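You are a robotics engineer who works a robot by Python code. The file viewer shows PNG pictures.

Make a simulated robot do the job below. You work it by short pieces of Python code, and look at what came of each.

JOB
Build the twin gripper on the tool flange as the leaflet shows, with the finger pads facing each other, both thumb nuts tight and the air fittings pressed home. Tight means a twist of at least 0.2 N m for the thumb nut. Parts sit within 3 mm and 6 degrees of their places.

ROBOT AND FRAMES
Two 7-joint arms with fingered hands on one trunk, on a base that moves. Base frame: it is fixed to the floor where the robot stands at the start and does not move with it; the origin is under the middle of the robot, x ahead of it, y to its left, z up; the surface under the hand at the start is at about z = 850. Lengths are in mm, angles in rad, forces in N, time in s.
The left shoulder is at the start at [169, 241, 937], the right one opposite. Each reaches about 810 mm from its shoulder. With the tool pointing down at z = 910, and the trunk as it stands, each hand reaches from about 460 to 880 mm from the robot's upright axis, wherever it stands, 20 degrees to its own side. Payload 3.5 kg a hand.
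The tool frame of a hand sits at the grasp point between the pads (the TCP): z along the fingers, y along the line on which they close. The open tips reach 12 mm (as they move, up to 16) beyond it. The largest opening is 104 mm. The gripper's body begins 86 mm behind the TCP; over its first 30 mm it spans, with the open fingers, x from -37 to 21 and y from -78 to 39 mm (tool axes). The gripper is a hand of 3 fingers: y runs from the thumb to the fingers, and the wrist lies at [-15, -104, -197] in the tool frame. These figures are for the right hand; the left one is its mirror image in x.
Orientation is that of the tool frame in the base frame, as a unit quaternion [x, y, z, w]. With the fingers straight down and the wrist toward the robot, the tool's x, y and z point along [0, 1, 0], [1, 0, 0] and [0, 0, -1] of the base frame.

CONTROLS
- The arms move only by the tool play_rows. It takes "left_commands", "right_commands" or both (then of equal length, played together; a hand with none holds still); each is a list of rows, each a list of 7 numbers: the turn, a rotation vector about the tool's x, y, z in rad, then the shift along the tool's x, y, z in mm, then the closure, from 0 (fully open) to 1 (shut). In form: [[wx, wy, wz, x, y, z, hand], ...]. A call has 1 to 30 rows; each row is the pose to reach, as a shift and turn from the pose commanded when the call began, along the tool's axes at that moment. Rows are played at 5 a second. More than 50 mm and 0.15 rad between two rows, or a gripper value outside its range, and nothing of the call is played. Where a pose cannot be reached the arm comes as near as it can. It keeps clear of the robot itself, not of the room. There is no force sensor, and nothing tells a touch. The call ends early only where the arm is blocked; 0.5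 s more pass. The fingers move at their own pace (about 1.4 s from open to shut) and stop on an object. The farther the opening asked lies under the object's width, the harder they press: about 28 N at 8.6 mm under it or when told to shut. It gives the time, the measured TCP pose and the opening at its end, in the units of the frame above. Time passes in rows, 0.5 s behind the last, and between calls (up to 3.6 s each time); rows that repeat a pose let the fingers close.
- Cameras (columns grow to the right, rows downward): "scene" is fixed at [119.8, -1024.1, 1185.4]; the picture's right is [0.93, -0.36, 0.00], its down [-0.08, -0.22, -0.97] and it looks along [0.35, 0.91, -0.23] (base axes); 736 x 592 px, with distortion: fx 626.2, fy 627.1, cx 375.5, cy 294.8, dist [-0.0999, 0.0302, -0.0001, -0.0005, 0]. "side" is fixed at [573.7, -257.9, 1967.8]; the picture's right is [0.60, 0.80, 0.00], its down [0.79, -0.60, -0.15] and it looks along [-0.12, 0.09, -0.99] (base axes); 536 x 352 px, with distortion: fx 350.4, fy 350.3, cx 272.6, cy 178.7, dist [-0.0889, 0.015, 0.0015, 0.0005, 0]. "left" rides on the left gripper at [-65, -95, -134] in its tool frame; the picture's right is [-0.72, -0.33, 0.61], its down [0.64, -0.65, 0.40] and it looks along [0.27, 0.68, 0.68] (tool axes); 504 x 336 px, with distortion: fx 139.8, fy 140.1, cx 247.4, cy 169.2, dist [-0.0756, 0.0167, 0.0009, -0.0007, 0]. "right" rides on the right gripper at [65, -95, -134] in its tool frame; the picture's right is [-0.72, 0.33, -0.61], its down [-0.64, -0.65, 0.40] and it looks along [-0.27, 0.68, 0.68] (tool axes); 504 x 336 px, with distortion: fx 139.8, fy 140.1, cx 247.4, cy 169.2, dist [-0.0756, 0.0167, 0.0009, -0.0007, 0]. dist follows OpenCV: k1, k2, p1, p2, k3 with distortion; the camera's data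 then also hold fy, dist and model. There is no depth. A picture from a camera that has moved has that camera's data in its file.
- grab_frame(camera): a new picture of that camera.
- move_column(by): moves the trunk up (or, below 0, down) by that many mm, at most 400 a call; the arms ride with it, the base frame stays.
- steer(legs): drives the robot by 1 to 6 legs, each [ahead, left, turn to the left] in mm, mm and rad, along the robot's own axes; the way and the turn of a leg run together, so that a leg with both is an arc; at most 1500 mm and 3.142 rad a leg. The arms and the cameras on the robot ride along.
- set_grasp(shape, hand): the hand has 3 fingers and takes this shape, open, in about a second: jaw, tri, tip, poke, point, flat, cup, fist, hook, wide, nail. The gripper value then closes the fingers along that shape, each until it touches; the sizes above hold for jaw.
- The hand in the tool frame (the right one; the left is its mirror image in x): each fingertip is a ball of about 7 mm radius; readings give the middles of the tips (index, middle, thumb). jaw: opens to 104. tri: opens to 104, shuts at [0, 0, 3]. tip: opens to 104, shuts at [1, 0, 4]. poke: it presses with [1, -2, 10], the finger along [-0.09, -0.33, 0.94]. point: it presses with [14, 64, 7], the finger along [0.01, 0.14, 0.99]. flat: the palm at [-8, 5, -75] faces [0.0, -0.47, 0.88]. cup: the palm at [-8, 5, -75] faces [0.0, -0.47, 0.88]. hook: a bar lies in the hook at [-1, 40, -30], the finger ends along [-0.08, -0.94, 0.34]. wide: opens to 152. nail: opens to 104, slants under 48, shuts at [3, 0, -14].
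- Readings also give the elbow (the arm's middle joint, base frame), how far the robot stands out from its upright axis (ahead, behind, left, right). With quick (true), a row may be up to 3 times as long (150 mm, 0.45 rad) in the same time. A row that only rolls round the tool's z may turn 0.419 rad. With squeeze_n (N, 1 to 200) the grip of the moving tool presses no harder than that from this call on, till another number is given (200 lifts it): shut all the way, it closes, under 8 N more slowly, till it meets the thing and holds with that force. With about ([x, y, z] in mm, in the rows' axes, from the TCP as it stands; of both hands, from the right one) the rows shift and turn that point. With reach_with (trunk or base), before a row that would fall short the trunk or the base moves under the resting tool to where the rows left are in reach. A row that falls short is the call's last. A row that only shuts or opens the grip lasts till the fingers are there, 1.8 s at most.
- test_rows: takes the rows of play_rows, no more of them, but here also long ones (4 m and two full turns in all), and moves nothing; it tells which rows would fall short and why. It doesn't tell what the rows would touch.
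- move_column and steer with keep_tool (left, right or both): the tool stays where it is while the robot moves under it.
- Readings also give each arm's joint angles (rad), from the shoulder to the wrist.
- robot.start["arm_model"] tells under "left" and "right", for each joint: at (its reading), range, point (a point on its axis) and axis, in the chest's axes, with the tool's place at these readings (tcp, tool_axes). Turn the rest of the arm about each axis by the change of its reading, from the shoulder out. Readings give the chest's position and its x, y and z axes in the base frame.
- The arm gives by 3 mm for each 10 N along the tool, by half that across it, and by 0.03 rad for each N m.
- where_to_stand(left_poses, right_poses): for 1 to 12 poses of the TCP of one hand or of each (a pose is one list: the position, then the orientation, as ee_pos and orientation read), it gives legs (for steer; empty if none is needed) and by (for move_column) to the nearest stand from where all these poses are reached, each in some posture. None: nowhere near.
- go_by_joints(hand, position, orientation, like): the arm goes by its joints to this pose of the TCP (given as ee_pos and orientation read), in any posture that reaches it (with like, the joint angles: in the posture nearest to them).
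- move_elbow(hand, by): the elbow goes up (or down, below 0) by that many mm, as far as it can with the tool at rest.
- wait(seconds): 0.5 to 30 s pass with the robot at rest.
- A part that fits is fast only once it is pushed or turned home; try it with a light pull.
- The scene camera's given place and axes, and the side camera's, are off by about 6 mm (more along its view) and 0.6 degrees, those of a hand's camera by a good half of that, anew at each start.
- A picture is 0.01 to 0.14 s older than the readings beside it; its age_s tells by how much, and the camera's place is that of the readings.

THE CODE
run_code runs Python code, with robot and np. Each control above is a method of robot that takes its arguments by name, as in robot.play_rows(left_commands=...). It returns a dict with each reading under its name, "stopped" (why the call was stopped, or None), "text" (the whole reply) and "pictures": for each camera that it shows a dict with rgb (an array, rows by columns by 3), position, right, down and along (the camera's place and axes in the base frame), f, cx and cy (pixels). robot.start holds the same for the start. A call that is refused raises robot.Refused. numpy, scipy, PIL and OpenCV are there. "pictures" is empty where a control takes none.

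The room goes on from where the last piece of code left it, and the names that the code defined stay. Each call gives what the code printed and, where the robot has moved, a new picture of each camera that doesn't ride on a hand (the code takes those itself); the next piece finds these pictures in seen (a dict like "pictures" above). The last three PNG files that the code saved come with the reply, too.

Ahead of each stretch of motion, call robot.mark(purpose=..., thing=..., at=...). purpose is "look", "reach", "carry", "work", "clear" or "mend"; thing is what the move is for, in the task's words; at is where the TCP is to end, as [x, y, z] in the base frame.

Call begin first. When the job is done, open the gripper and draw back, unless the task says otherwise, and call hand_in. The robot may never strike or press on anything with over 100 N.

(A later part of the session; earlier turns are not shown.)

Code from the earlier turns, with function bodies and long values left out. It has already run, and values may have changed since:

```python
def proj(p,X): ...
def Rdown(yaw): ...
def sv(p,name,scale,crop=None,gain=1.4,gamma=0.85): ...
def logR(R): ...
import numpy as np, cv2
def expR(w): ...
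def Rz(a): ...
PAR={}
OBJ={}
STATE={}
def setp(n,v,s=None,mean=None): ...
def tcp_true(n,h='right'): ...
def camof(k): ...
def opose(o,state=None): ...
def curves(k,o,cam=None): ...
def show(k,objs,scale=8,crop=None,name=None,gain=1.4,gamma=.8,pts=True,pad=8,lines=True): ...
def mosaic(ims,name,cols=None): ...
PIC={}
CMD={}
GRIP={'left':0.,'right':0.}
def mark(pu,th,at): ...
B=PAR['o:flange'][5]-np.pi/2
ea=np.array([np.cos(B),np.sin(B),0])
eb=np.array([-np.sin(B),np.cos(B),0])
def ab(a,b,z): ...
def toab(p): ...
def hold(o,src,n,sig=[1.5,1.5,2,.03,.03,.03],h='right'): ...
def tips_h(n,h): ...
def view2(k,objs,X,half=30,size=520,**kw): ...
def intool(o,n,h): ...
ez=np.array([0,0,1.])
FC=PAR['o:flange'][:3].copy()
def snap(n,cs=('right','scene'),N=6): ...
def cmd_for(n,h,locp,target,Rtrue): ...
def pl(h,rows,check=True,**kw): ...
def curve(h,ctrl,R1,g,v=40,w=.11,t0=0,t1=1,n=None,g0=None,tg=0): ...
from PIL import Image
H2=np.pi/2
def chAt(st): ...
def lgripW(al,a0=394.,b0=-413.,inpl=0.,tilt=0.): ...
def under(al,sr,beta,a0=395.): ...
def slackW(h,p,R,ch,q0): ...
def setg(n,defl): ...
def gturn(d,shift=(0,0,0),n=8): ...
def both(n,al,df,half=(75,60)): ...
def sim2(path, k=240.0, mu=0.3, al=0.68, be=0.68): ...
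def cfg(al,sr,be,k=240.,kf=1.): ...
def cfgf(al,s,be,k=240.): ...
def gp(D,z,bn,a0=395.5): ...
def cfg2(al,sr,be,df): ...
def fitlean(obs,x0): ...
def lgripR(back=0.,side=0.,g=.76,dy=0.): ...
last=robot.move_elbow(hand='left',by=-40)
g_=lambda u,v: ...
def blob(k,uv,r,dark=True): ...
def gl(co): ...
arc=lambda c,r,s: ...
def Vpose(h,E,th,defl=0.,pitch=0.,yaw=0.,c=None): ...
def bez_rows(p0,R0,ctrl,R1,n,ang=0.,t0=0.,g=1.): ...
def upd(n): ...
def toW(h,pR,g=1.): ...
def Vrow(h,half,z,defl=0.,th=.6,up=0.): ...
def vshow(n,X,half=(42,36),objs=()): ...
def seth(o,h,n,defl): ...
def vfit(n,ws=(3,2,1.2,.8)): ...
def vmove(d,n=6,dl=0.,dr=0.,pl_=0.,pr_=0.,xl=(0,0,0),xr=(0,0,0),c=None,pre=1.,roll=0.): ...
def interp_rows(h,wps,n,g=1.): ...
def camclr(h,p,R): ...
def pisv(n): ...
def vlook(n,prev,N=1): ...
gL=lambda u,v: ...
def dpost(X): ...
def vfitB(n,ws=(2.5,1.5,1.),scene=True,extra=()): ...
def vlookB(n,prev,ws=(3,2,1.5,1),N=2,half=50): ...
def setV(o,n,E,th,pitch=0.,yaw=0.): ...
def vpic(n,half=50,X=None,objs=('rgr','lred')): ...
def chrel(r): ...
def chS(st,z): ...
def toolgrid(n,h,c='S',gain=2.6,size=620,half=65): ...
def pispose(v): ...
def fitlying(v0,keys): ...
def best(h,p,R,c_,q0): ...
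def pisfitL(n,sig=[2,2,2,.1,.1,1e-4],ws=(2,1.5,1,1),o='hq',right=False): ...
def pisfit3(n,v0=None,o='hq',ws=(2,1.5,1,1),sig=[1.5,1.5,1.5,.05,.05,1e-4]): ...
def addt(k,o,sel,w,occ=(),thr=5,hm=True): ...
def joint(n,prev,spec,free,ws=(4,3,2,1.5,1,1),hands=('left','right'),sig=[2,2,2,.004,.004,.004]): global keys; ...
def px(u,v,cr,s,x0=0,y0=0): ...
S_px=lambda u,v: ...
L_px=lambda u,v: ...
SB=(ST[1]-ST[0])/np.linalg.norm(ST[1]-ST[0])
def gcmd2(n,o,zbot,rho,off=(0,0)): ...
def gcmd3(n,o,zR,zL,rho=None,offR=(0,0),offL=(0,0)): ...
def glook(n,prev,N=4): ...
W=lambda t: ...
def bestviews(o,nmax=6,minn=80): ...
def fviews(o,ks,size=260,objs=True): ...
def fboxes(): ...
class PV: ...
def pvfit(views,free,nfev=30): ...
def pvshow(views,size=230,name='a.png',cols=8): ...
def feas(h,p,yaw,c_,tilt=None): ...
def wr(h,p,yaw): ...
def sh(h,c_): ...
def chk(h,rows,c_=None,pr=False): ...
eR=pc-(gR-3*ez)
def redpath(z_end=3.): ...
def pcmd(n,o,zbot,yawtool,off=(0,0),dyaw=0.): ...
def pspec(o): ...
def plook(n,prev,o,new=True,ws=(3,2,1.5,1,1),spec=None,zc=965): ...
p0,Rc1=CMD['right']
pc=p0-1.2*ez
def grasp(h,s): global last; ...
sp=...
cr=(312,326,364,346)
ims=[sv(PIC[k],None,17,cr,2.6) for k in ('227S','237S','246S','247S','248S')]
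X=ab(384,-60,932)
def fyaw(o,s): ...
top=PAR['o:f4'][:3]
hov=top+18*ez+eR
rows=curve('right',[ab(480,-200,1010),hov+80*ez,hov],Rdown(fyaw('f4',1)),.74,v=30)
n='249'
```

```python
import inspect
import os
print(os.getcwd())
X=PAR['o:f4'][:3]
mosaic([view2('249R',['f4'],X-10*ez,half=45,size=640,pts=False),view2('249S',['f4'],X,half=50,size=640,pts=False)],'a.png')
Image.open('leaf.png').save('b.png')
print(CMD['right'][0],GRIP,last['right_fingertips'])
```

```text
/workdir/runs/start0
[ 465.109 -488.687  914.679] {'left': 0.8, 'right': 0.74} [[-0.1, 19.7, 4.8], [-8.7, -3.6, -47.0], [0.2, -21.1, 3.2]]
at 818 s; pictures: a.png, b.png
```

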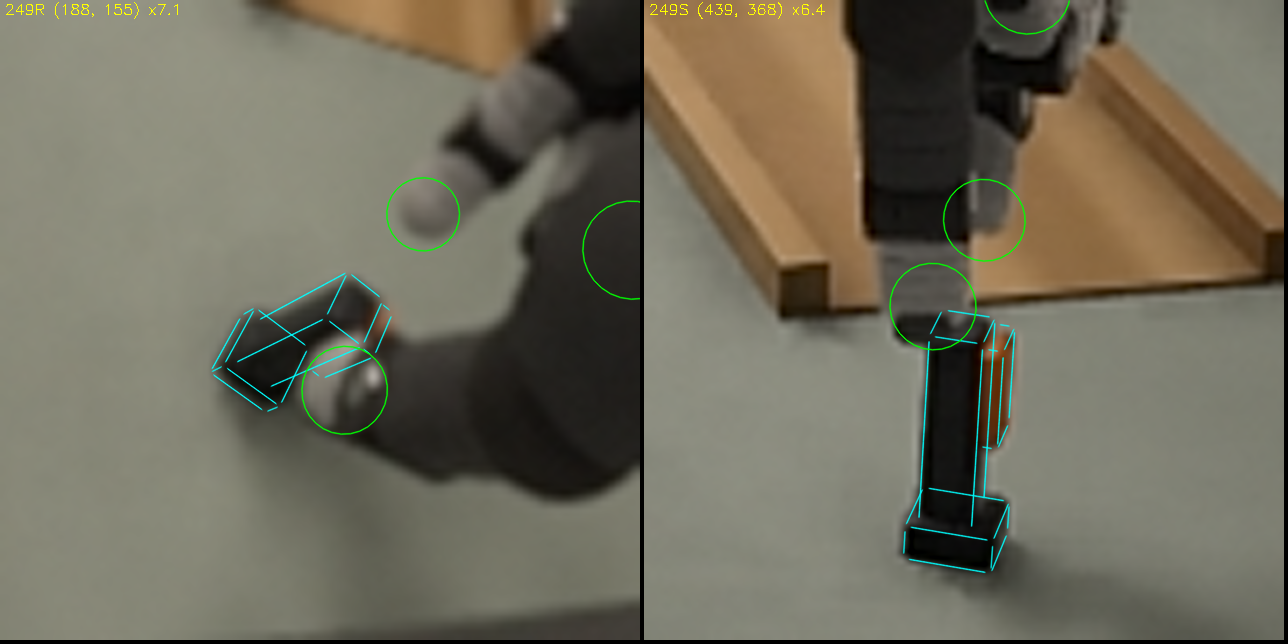

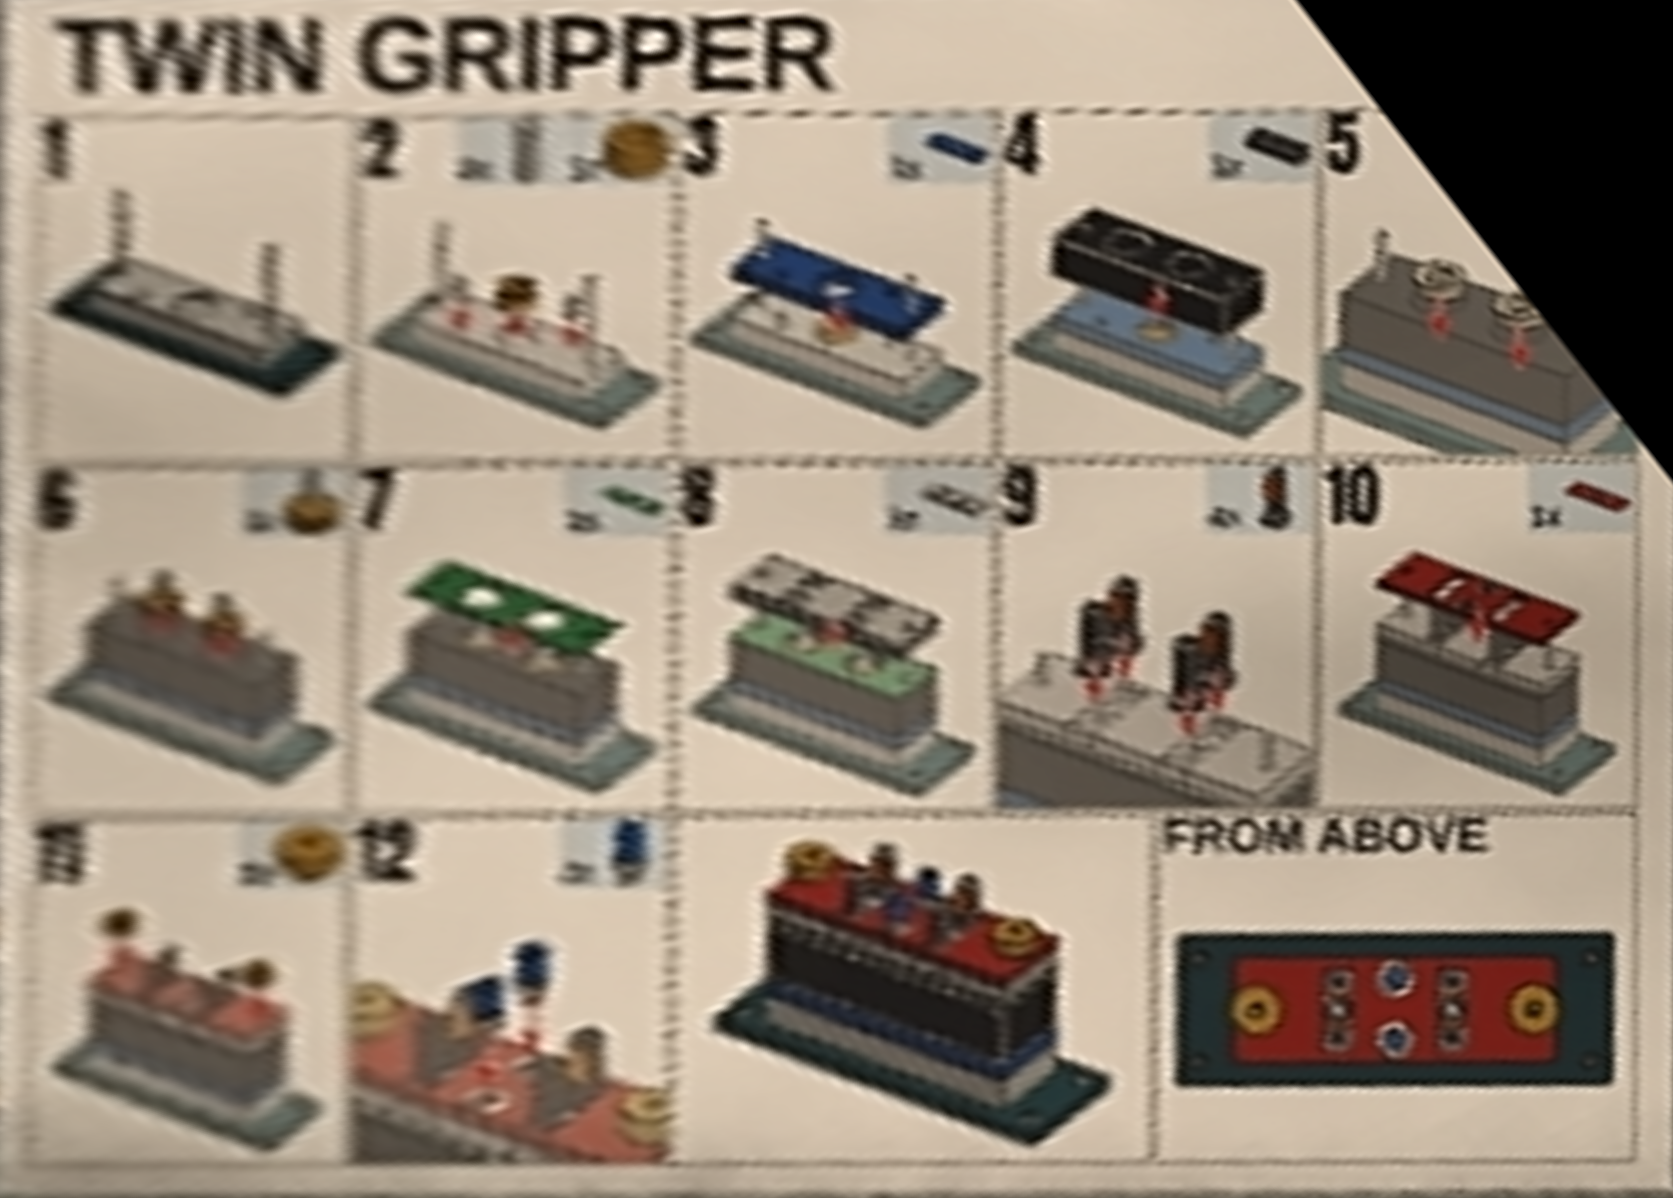

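```python
print(PAR['d:finger'])
def fgrip_cmd(n,h,o,s,dz=8,dx=-.6):
    p,R=opose(o); return cmd_for(n,h,[0.05*(1 if h=='right' else -1),-.5,4],p+R[:,0]*dx-dz*ez,Rdown(fyaw(o,s)))
pc,Rc=fgrip_cmd('249','right','f4',1); print(pc,pc-CMD['right'][0],logR(Rc@CMD['right'][1].T))
mark('reach','finger',pc)
p0=CMD['right'][0]
rows=[(np.r_[pc[:2],p0[2]-4],Rc,.74),(np.r_[pc[:2],pc[2]+7],Rc,.74),(pc,Rc,.74),(pc,Rc,.74)]
pl('right',rows,squeeze_n=7)
snap('250',('right','scene'),N=4)
joint('250','249',[],[],hands=()) if 0 else setp('n:250:right',PAR['n:249:right'],[1,1,1,.003,.003,.003])
X=PAR['o:f4'][:3]
mosaic([view2('250R',['f4'],X-10*ez,half=45,size=640,pts=False),view2('250S',['f4'],X,half=40,size=640,pts=False)],'a.png')
```

```text
[15.1 15.2  6.1  9.1 11.1 41.   3.5 10.5 18.  -1.1]
[ 467.244 -488.237  894.103] [  2.135   0.45  -20.576] [-0.013 -0.001  0.012]
t=819.5 stop=None pos=[ 462.7 -487.6  891.2] yaw=0.834 tilt=[ 0.005 -0.009] gap=25.7 tips=[[-0.1, 19.7, 4.8], [-8.7, -3.6, -47.0], [0.2, -21.1, 3.2]]
  q=[1.723, 1.25, -2.142, 1.754, 1.943, -0.485, -0.712] elbow=[173.7, -656.6, 1228.5] chest=[64.6, -131.6, 1239.4] base=[30.6, -133.7, -0.055]
  read-cmd=[-4.5  0.6 -2.9] rot=[ 0.004 -0.004 -0.014]
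  TEXT: right joints allow a turn about the tool's z of: [0.0, -2.618]
Traceback (most recent call last):
  File "code556", line 9, in <module>
    snap('250',('right','scene'),N=4)
    ~~~~^^^^^^^^^^^^^^^^^^^^^^^^^^^^^
  File "code187", line 2, in snap
    new_state(n,last,{c:grab(c,N) for c in cs}); STATE[n]['cmds']=dict(CMD); STATE[n]['cmd']=CMD.get('right'); STATE[n]['grip']=dict(GRIP)
    ~~~~~~~~~^^^^^^^^^^^^^^^^^^^^^^^^^^^^^^^^^^
  File "code20", line 7, in new_state
    R=Rot.from_matrix(Rc(p).T).as_matrix()@HE[c][1].T; p2=p['position']-R@HE[c][0]; p1,R1=STATE[n][c]; STATE[n]['camtcp']=(p2,R)
                      ~~^^^
TypeError: 'numpy.ndarray' object is not callable
at 820 s; pictures: scene, side
```

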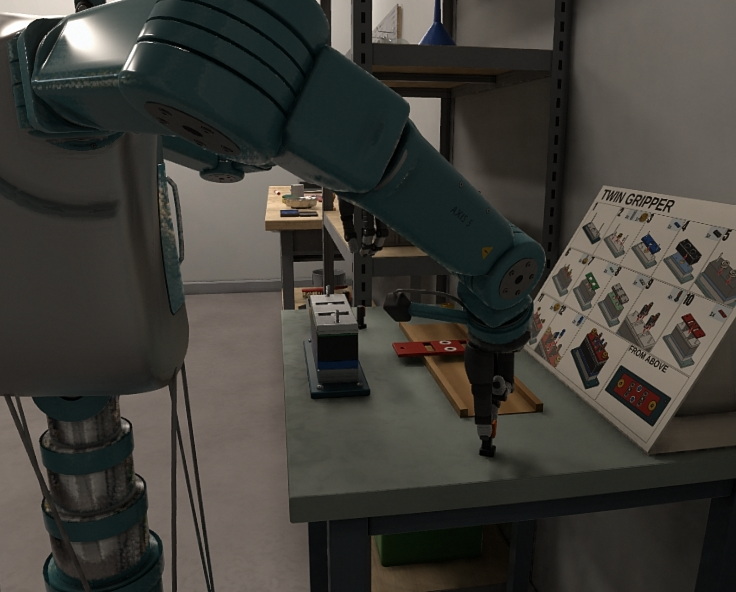

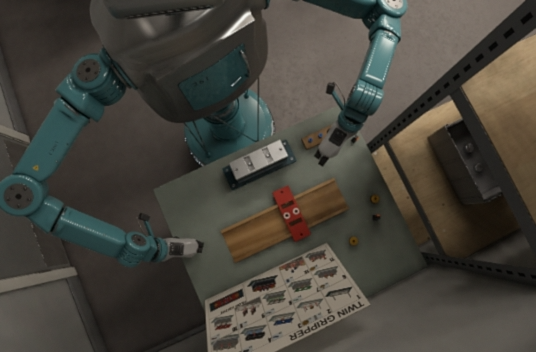

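```python
import linecache
def Rc(p): return np.array([p['right'],p['down'],p['along']],float)
snap('250',('right','scene'),N=4)
setp('n:250:right',PAR['n:249:right'],[1,1,1,.003,.003,.003])
X=PAR['o:f4'][:3]
p_,R_=opose('f4'); print((tips_h('250','right')-p_)@R_)
mosaic([view2('250R',['f4'],X-10*ez,half=45,size=640,pts=False),view2('250S',['f4'],X,half=40,size=640,pts=False)],'a.png')
```

```text
[[  0.112  20.307  -8.3  ]
 [  8.432  -3.04   43.525]
 [ -0.164 -20.495  -6.744]]
at 820 s; pictures: a.png
```

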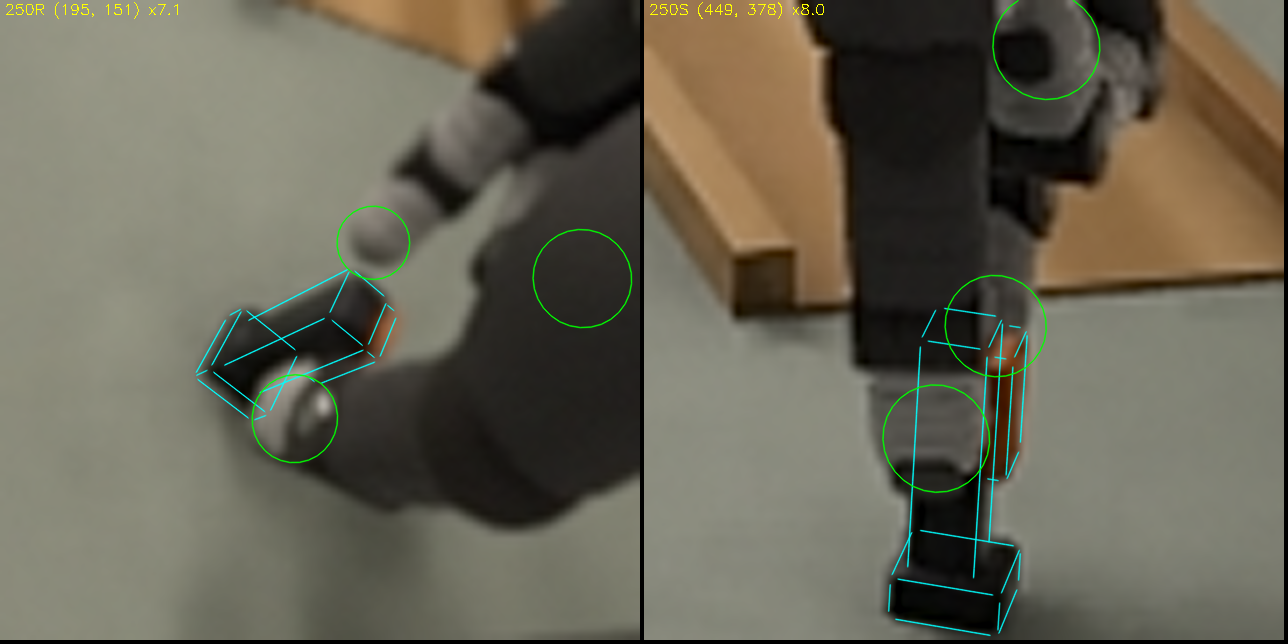

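```python
p_,R_=CMD['right']
pl('right',[(p_,R_,1.)],squeeze_n=7)
snap('251',('right','scene'),N=4)
setp('n:251:right',PAR['n:249:right'],[1,1,1,.003,.003,.003])
X=PAR['o:f4'][:3]
p_,R_=opose('f4'); print((tips_h('251','right')-p_)@R_)
mosaic([view2('251R',['f4'],X-10*ez,half=45,size=640,pts=False),view2('251S',['f4'],X,half=40,size=640,pts=False)],'a.png')
```

```text
t=821.0 stop=None pos=[ 462.7 -487.7  891.4] yaw=0.834 tilt=[ 0.005 -0.009] gap=9.0 tips=[[0.8, 12.5, 3.6], [-9.4, -3.6, -51.0], [-0.6, -10.1, 2.9]]
  q=[1.724, 1.25, -2.142, 1.754, 1.941, -0.487, -0.71] elbow=[176.9, -657.9, 1228.8] chest=[64.6, -131.6, 1239.4] base=[30.6, -133.7, -0.055]
  read-cmd=[-4.5  0.5 -2.7] rot=[ 0.004 -0.004 -0.014]
  TEXT: right joints allow a turn about the tool's z of: [0.0, -2.618]
[[-0.714 13.013 -6.923]
 [ 9.183 -3.132 47.72 ]
 [ 0.698 -9.587 -6.236]]
at 821 s; pictures: scene, side, a.png
```

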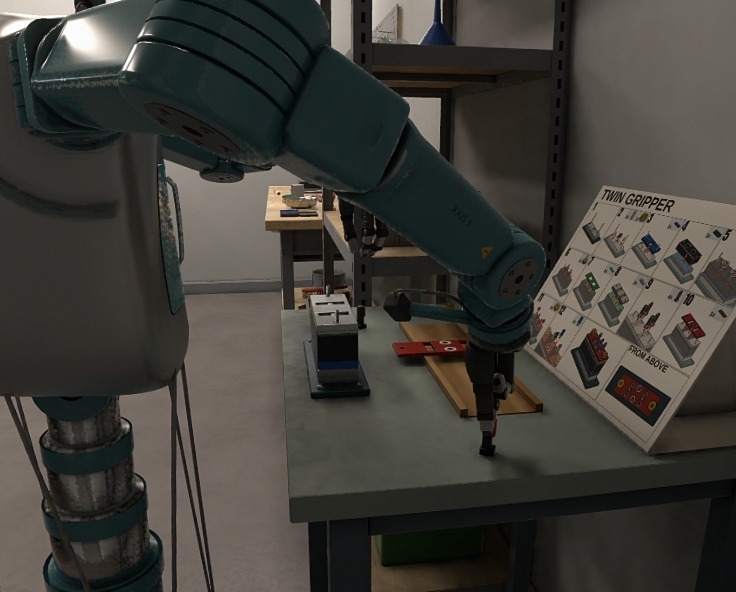

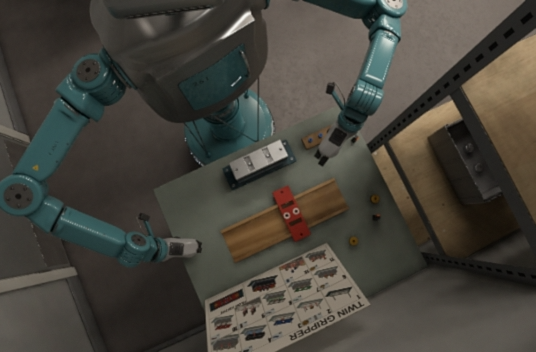

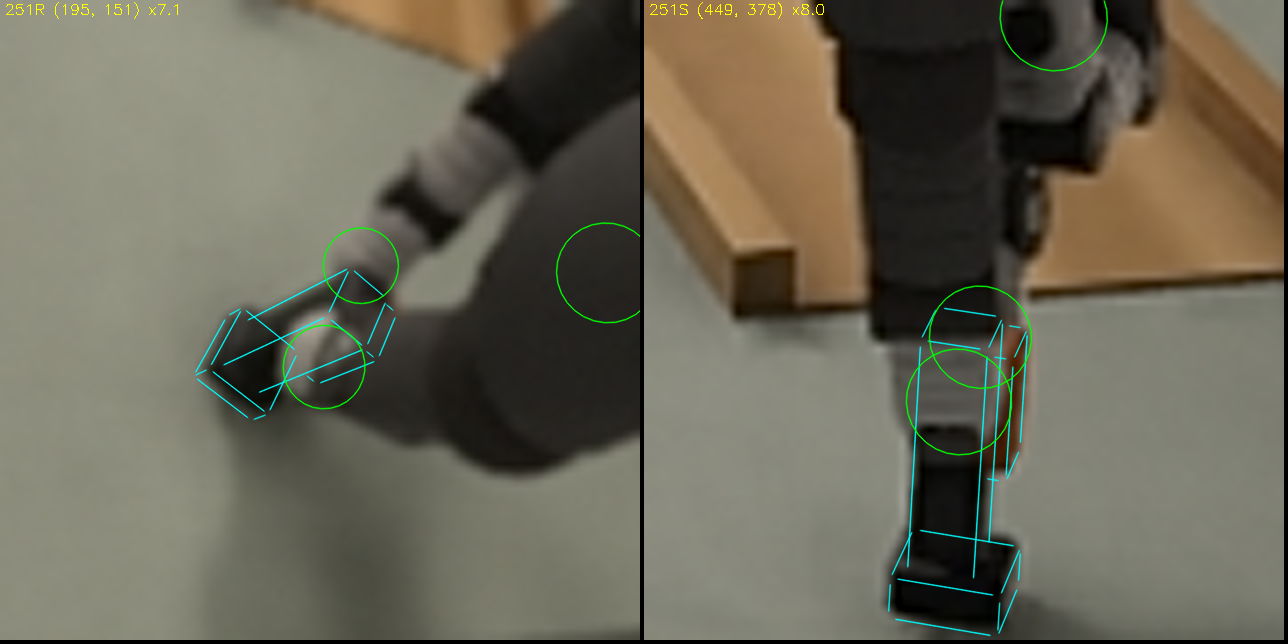

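```python
hold('hf','f4','251',sig=[1.5,1.5,2,.08,.08,.1])
p_,R_=CMD['right']; mark('carry','finger',ab(398.8,-115.3,976))
pl('right',[(p_+dz*ez,R_,1.) for dz in (4,12,24,34)])
snap('252',('right','scene'),N=8)
setp('n:252:right',PAR['n:249:right'],[1,1,1,.003,.003,.003])
X=opose('hf','252')[0]
mosaic([view2('252R',['hf'],X-10*ez,half=35,size=640,pts=False,gain=2),view2('252R',[],X-10*ez,half=35,size=640,lines=False,gain=2),view2('252S',['hf'],X-15*ez,half=32,size=640,pts=False,gain=2)],'a.png')
for k,v in list(linecache.cache.items()):
    if k.startswith('code') and len(v)>2:
        s=''.join(v[2])
        if 'class PV' in s: src=s
print(src[src.index('class PV'):src.index('class PV')+3000])
```

```text
hf [-0.055 -0.507  3.331 -0.001  0.006 -0.001]
t=822.3 stop=None pos=[ 464.  -487.9  924.1] yaw=0.834 tilt=[ 0.005 -0.009] gap=9.0 tips=[[0.8, 12.5, 3.6], [-8.3, -3.3, -59.0], [-0.6, -10.1, 2.9]]
  q=[1.801, 1.295, -2.112, 1.81, 1.894, -0.581, -0.635] elbow=[161.6, -665.6, 1235.1] chest=[64.6, -131.6, 1239.4] base=[30.6, -133.7, -0.055]
  read-cmd=[-3.2  0.3 -4. ] rot=[ 0.004 -0.004 -0.014]
  TEXT: right joints allow a turn about the tool's z of: [0.175, -2.618]
class PV' in s: src=s
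print(src[src.index('class PV'):src.index('class PV')+3000])
at 822 s; pictures: scene, side, a.png
```

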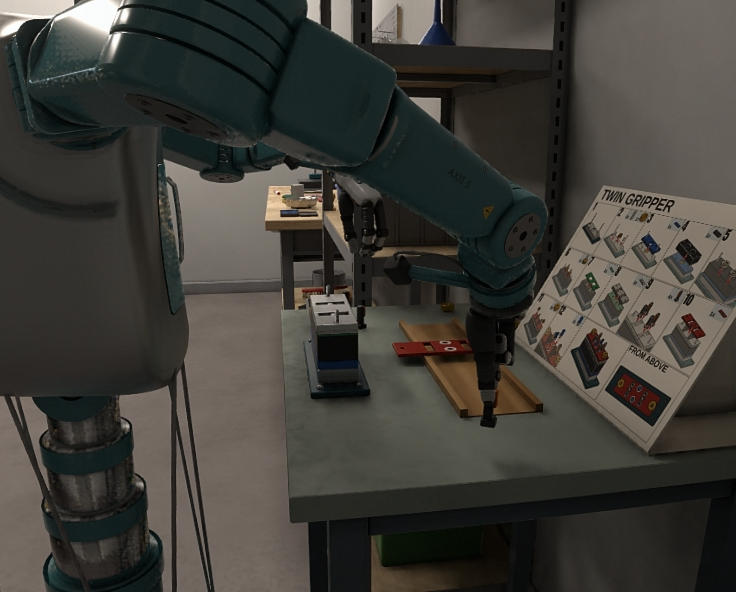

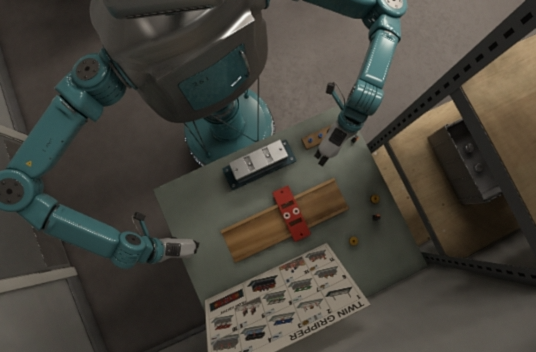

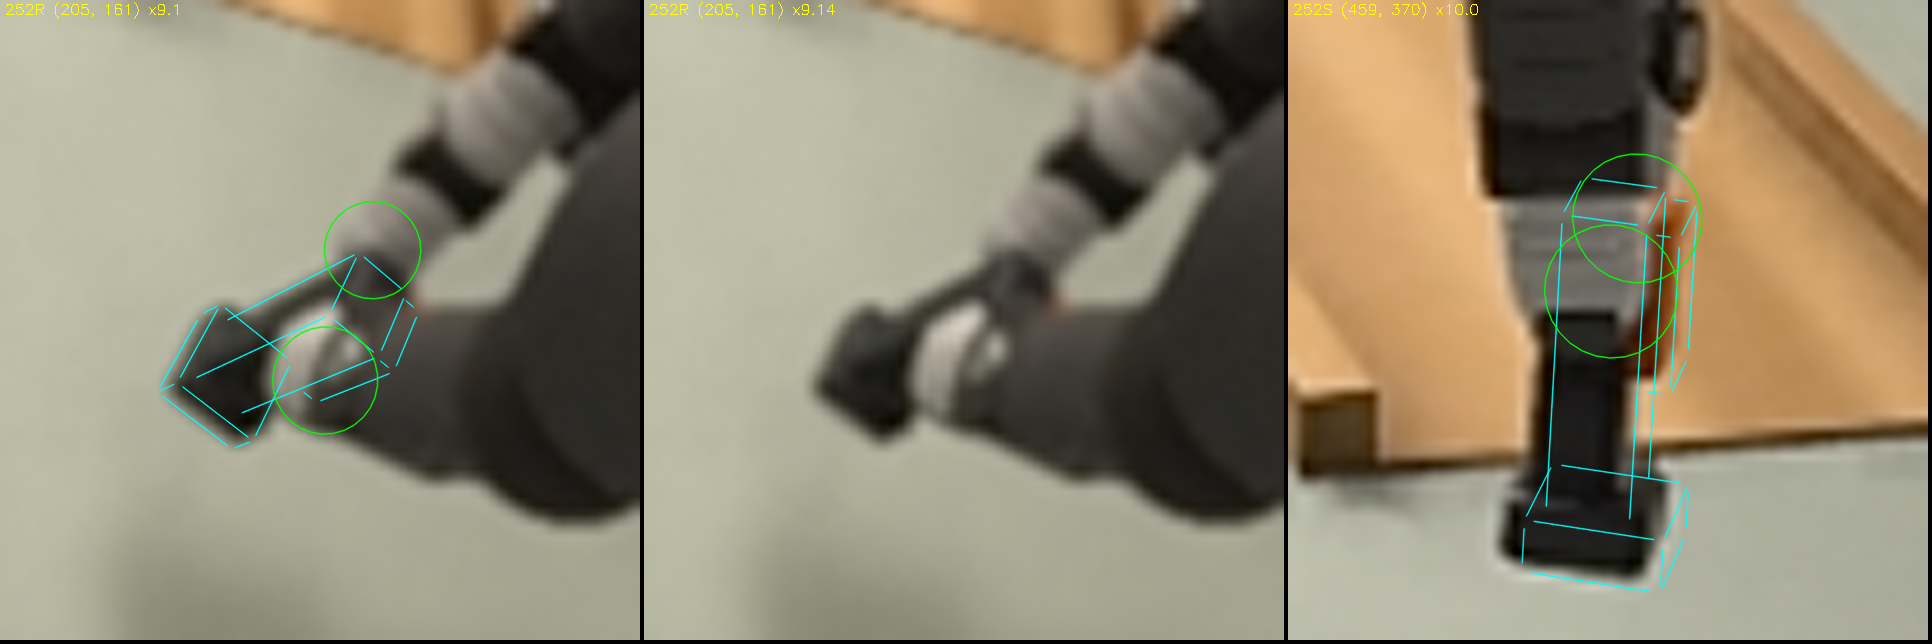

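```python
def hmask(k,r0=7.5):
    """mask of thumb/index tips + what lies above, for the tip pinch"""
    cam=camof(k); n=PIC[k]['state']; m=np.zeros(cam['f32'].shape[:2],np.uint8); h=HOLDER; tp,tR=tcp_true(n,h); T=np.array(STATE[n]['r'][h+'_fingertips'],float)
    for t,d in ((T[2],np.array([0,-.62,-.78])),(T[0],np.array([0,.45,-.89]))):
        for s in np.linspace(0,45,24):
            X=tp+tR@(t+d*s); u=proj(cam,X)[0]; rr=(r0+.1*s)*cam['f']/((X-cam['position'])@cam['along'])*( (X-cam['position'])@cam['along']/np.linalg.norm(X-cam['position']))**0
            cv2.circle(m,tuple((u*16).round().astype(int).tolist()),int(rr*16+8),1,-1,cv2.LINE_8,4)
    return m
HOLDER='right'; n='252'
setp('n:252:right',PAR['n:249:right'],[3,3,3,.004,.004,.004])
joint(n,None,[('R','red','t|h|po'),('R','flange','Bt|Bb','grey','black'),('R','grey','t|h|sA|sB')],[],hands=('right',),ws=(3,2,1.5,1))
vs=[PV(k,'hf',mk=hmask(k)) for k in ('252R','252S')]
print(pvfit(vs,{'o:hf':[0,1,2,3,4,5]}),PAR['o:hf'].round(3))
pvshow(vs,420,cols=4)
```

```text
right n [-0.137 -0.824 -0.801  0.008  0.004  0.005] true-cmd [-3.2 -0.7 -4.3]
1512.59328776221 [-0.03  -2.522  5.987  0.035  0.027  0.033]
at 822 s; pictures: a.png
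```

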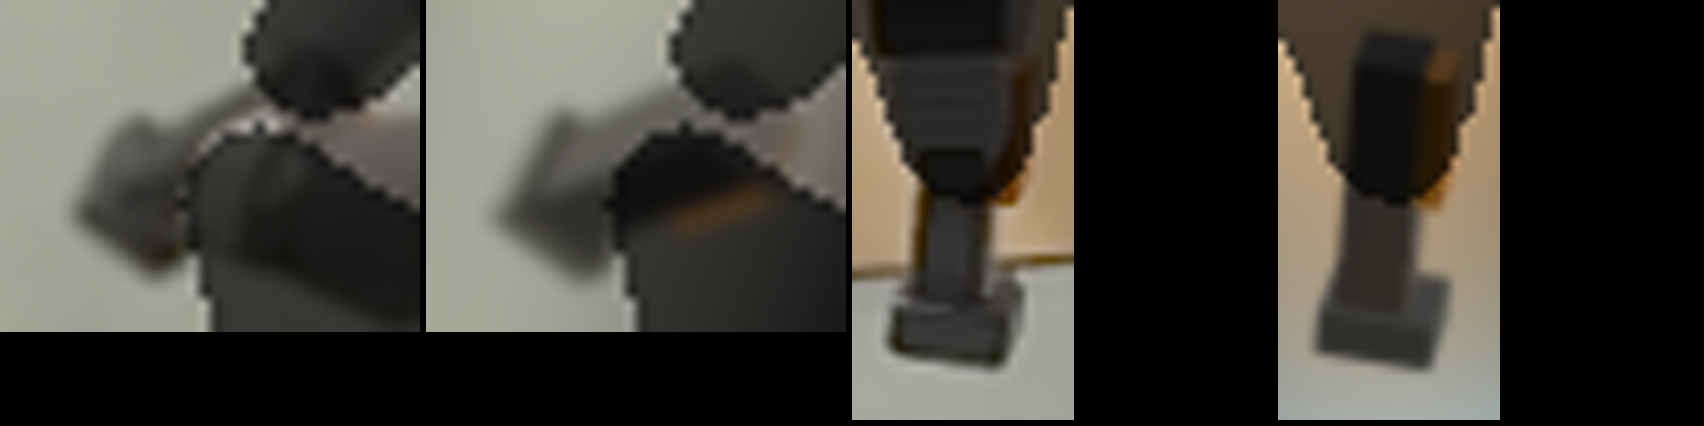

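```python
def hmask2(k):
    m=hmask(k); cam=camof(k); n=PIC[k]['state']; T=tips_h(n,HOLDER)
    if k[-1]==HOLDER[0].upper():
        u=proj(cam,T[2])[0]; s=1 if HOLDER=='right' else -1
        cv2.fillPoly(m,[np.array([u+[-s*3,-6.5],u+[s*4,-30],u+[s*60,-30],u+[s*60,40],u+[-s*6,40],u+[-s*6,0]]).round().astype(np.int32)],1)
    return m
for ks in (['252R'],['252R','252S']):
    PAR['o:hf'][:]=[0,-1.7,3.3,0,0,0]
    vs=[PV(k,'hf',mk=hmask2(k),pad=3) for k in ks]
    if len(ks)>1: vs[1].ok[:int(vs[1].h*.68)]=False
    print(pvfit(vs,{'o:hf':[2,3,4,5]}),PAR['o:hf'].round(3))
    p_,R_=intool('hf','252','right'); print('foot in tool',(p_-41*R_[:,2]).round(2))
v0=PV('250R','f4',mk=hmask2('250R'),pad=3)
pvshow(vs+[v0],300,cols=6)
mosaic([view2(k,[],opose('hf',k[:3])[0]-25*ez,half=18,size=600,lines=False,gain=2) for k in ('250R','251R','252R')],'b.png')
```

```text
169.91860817231094 [ 0.    -1.7    3.299  0.007  0.001 -0.006]
foot in tool [ 0.06 -1.43 37.7 ]
385.4257118398119 [ 0.    -1.7    5.999 -0.002  0.023  0.018]
foot in tool [ 0.95 -1.8  34.99]
at 822 s; pictures: a.png, b.png
```

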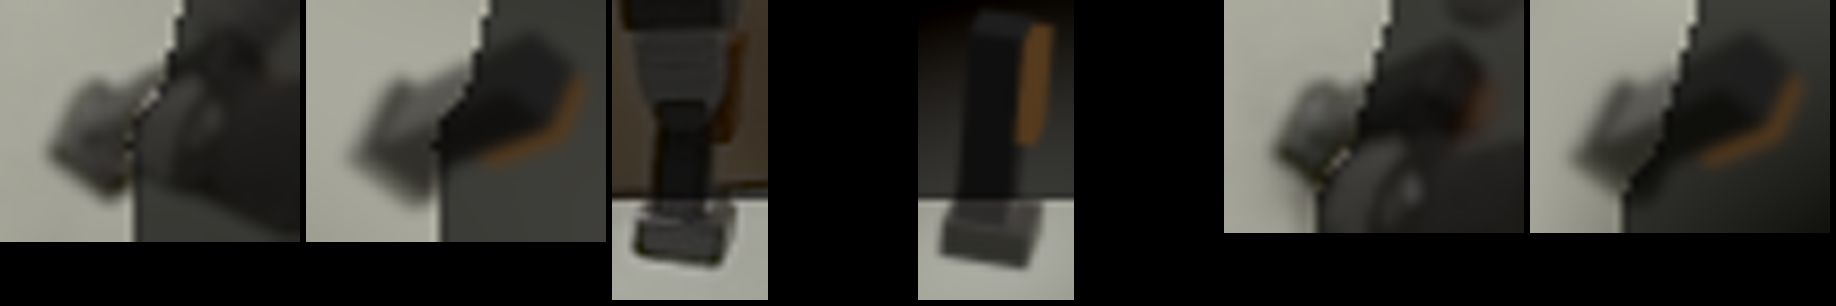

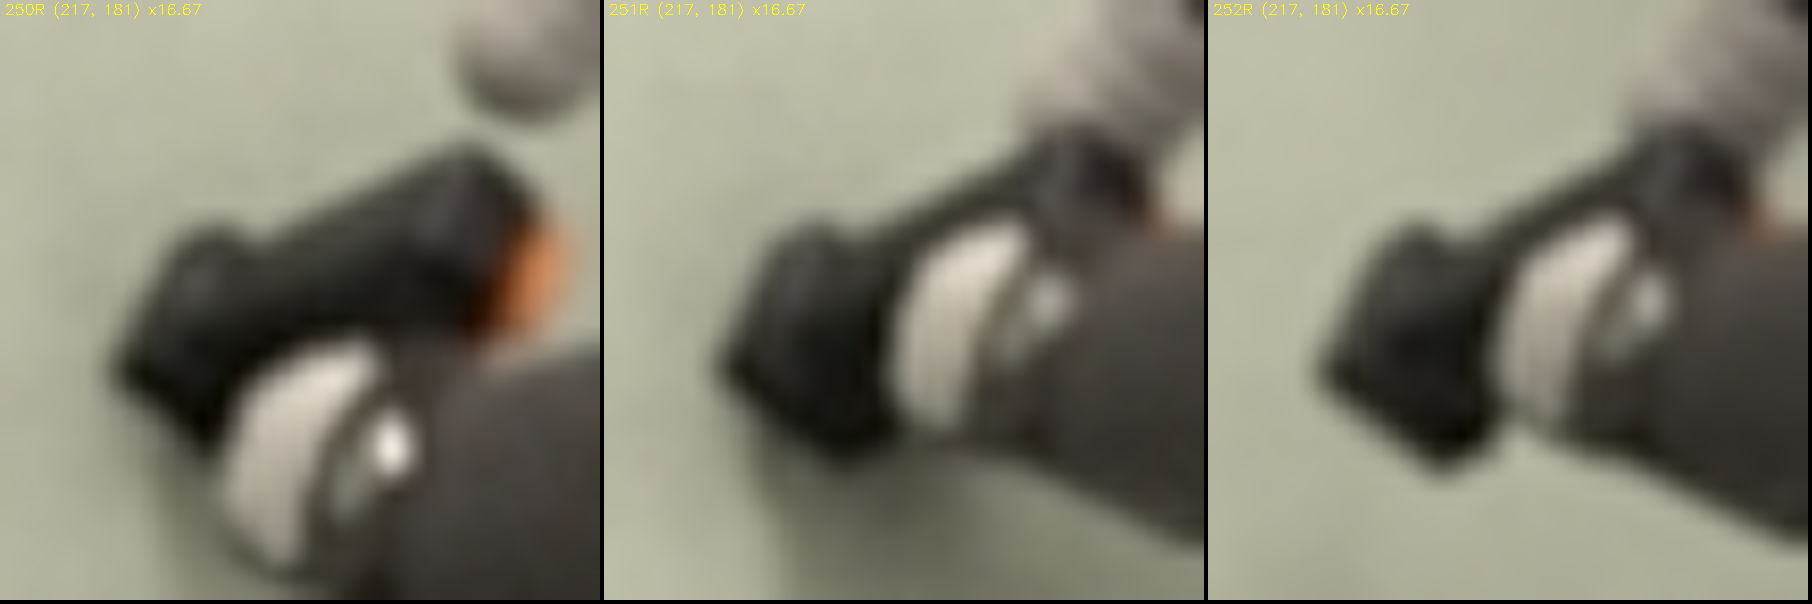

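```python
PAR['o:hf'][:]=[0,1.0,3.3,0,0,0]
vs=[PV('252R','hf',mk=hmask2('252R'),pad=3)]
print(pvfit(vs,{'o:hf':[3,4,5]}),PAR['o:hf'].round(3)); p_,R_=intool('hf','252','right'); print('foot in tool',(p_-41*R_[:,2]).round(2),p_)
PAR['o:tf']=PAR['o:f4'].copy(); OBJ['tf']=dict(OBJ['f4'])
v0=PV('250R','tf',mk=hmask2('250R'),pad=3); print(pvfit([v0],{'o:tf':[0,1,5]}),PAR['o:tf']-PAR['o:f4'])
GR=opose('grey'); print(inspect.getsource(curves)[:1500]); print(PAR['d:grey'] if 'd:grey' in PAR else [k for k in PAR if k[0]=='d'])
def fslot(side,far):
    p,R=opose('grey'); bx=R[:,0] if R[:,0]@eb>0 else -R[:,0]; bx=bx*[1,1,0]; bx/=np.linalg.norm(bx); ax=np.cross(bx,ez)
    return p+side*30*bx+(13.3 if far else -13.3)*ax, np.arctan2(ax[1],ax[0])+(np.pi if far else 0)
def fcmd(n,o,side,far,zfoot,off=(0,0),kt=1.):
    h=OBJ[o]['held']; tp,tR=tcp_true(n,h); p,R=opose(o,n); cp,cR=STATE[n]['cmds'][h]; c,y=fslot(side,far)
    dR=Rz(y)@R.T
    if kt<1:
        Z=R[:,2]; ax=np.cross(Z,ez); R1=expR(ax*kt)@R; dR=Rz(y-np.arctan2(R1[1,0],R1[0,0]))@expR(ax*kt)
    tgt=np.r_[c[:2],zfoot]+off[0]*ea+off[1]*eb; return cp+(tgt+dR@(tp-(p-R[:,2]*41))-tp),dR@cR
pq,Rq=fcmd('252','hf',-1,0,956); print(toab(pq),logR(Rq@Rdown(B+H2).T))
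p_=CMD['right'][0]
rows=curve('right',[np.r_[p_[:2],1020],pq+50*ez-80*eb,pq+40*ez,pq],Rq,1.,v=28,w=.08); chk('right',rows,pr=True)
```

```text
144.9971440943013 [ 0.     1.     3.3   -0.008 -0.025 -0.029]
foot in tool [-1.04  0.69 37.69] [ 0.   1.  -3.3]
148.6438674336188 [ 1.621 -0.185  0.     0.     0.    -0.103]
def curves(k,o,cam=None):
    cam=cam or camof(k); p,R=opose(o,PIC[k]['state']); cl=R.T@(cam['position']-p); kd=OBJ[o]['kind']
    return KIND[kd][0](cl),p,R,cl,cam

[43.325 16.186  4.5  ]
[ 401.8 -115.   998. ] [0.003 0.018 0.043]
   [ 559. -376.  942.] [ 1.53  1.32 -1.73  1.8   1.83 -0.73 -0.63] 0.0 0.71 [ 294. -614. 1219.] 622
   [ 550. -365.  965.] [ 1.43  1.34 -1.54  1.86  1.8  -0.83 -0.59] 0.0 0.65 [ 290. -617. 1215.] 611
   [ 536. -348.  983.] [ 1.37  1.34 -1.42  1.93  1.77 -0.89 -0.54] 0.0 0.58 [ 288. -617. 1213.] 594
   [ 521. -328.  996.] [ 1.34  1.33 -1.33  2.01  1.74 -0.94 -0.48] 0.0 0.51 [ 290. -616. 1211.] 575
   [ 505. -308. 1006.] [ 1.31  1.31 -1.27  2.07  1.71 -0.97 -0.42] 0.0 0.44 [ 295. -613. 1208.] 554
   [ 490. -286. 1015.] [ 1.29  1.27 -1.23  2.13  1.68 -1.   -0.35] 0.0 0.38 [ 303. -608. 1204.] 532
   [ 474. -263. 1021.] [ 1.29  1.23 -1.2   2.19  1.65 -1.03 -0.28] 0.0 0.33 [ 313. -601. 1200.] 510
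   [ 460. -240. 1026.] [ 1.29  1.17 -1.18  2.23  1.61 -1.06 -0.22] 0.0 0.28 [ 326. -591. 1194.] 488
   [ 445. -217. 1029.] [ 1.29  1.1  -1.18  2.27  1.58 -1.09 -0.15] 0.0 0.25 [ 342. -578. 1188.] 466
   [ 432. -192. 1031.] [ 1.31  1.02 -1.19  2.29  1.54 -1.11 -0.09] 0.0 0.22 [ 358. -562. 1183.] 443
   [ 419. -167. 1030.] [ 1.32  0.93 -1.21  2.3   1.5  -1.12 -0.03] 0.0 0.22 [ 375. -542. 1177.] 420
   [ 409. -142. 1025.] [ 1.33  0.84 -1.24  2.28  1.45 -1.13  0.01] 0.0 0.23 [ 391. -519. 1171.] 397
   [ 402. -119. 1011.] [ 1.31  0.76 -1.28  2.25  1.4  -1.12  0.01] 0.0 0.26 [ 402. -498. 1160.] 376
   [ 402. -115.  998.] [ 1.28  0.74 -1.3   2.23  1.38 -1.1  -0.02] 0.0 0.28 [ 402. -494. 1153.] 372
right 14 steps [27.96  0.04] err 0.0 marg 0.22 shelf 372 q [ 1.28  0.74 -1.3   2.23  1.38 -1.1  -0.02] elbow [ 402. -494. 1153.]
at 822 s; pictures: none, as the robot has not moved
```

```python
PAR['o:hf'][:]=[0,1.0,3.3,-.008,-.008,-.005]
pq,Rq=fcmd('252','hf',-1,0,955); pq=pq-1.5*ea
p_=CMD['right'][0]
rows=curve('right',[np.r_[p_[:2],1020],pq+50*ez-80*eb,pq+40*ez,pq],Rq,1.,v=28,w=.08)
pl('right',rows)
def fspec(): return [('R','red','t|h|po'),('R','flange','Bt|Bb','grey','black'),('R','grey','t|h|sA|sB','hf'),('R','holder','t'),('L','red','t|h|po'),('L','flange','Bt','grey','black'),('L','holder','t'),('L','grey','t|h|sA|sB','hf')]
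def flook(n,prev,side,far,new=True,ws=(3,2,1.5,1,1),others=[]):
    if new: snap(n,('right','left','scene'),N=8)
    joint(n,None if prev is None else prev,fspec(),[],ws=ws); frep(n,side,far,others)
def frep(n,side,far,others=[],o='hf'):
    p,R=opose(o,n); c,y=fslot(side,far); f=p-41*R[:,2]; d=f-c
    print('foot-slot a,b: %.2f %.2f z %.2f  tilt a,b %.3f %.3f yaw err %.3f'%(d@ea,d@eb,f[2],R[:,2]@ea,R[:,2]@eb,(np.arctan2(R[1,0],R[0,0])-y+np.pi)%(2*np.pi)-np.pi))
    X=np.r_[c[:2],955]; H=OBJ[o]['held'][0].upper(); O='L' if H=='R' else 'R'
    ks=[(n+H,22),(n+O,18),(n+'S',26)]
    mosaic([view2(k,[o,'grey']+others,X,half=hh,size=600,pts=False,gain=1.8) for k,hh in ks]+[view2(k,[],X,half=hh,size=600,lines=False,gain=1.8) for k,hh in ks],'a.png',3)
setp('n:252:left',PAR['n:248:left'],[1,1,1,.003,.003,.003])
flook('253','252',-1,0)
```

```text
t=825.7 stop=None pos=[ 367.1 -197.   996.4] yaw=1.358 tilt=[-0.005  0.011] gap=9.0 tips=[[0.8, 12.5, 3.6], [-8.3, -3.3, -59.0], [1.2, -10.7, 3.5]]
  q=[1.916, 0.71, -2.007, 2.262, 1.428, -0.592, 0.178] elbow=[304.0, -564.9, 1282.1] chest=[64.1, -132.3, 1238.0] base=[30.6, -133.7, -0.055]
  read-cmd=[ 0.4  0.6 -0.6] rot=[ 0.011  0.004 -0.016]
  TEXT: right joints allow a turn about the tool's z of: [2.443, -3.316]
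left n [ 1.073 -2.141  1.587  0.011  0.007  0.002] true-cmd [ 1.5 -5.1  2.9]
right n [ 0.079  0.156 -0.472  0.005 -0.001  0.003] true-cmd [ 0.1  0.5 -0.9]
foot-slot a,b: 1.69 2.07 z 958.37  tilt a,b -0.005 -0.007 yaw err -0.003
at 826 s; pictures: scene, side, a.png
```

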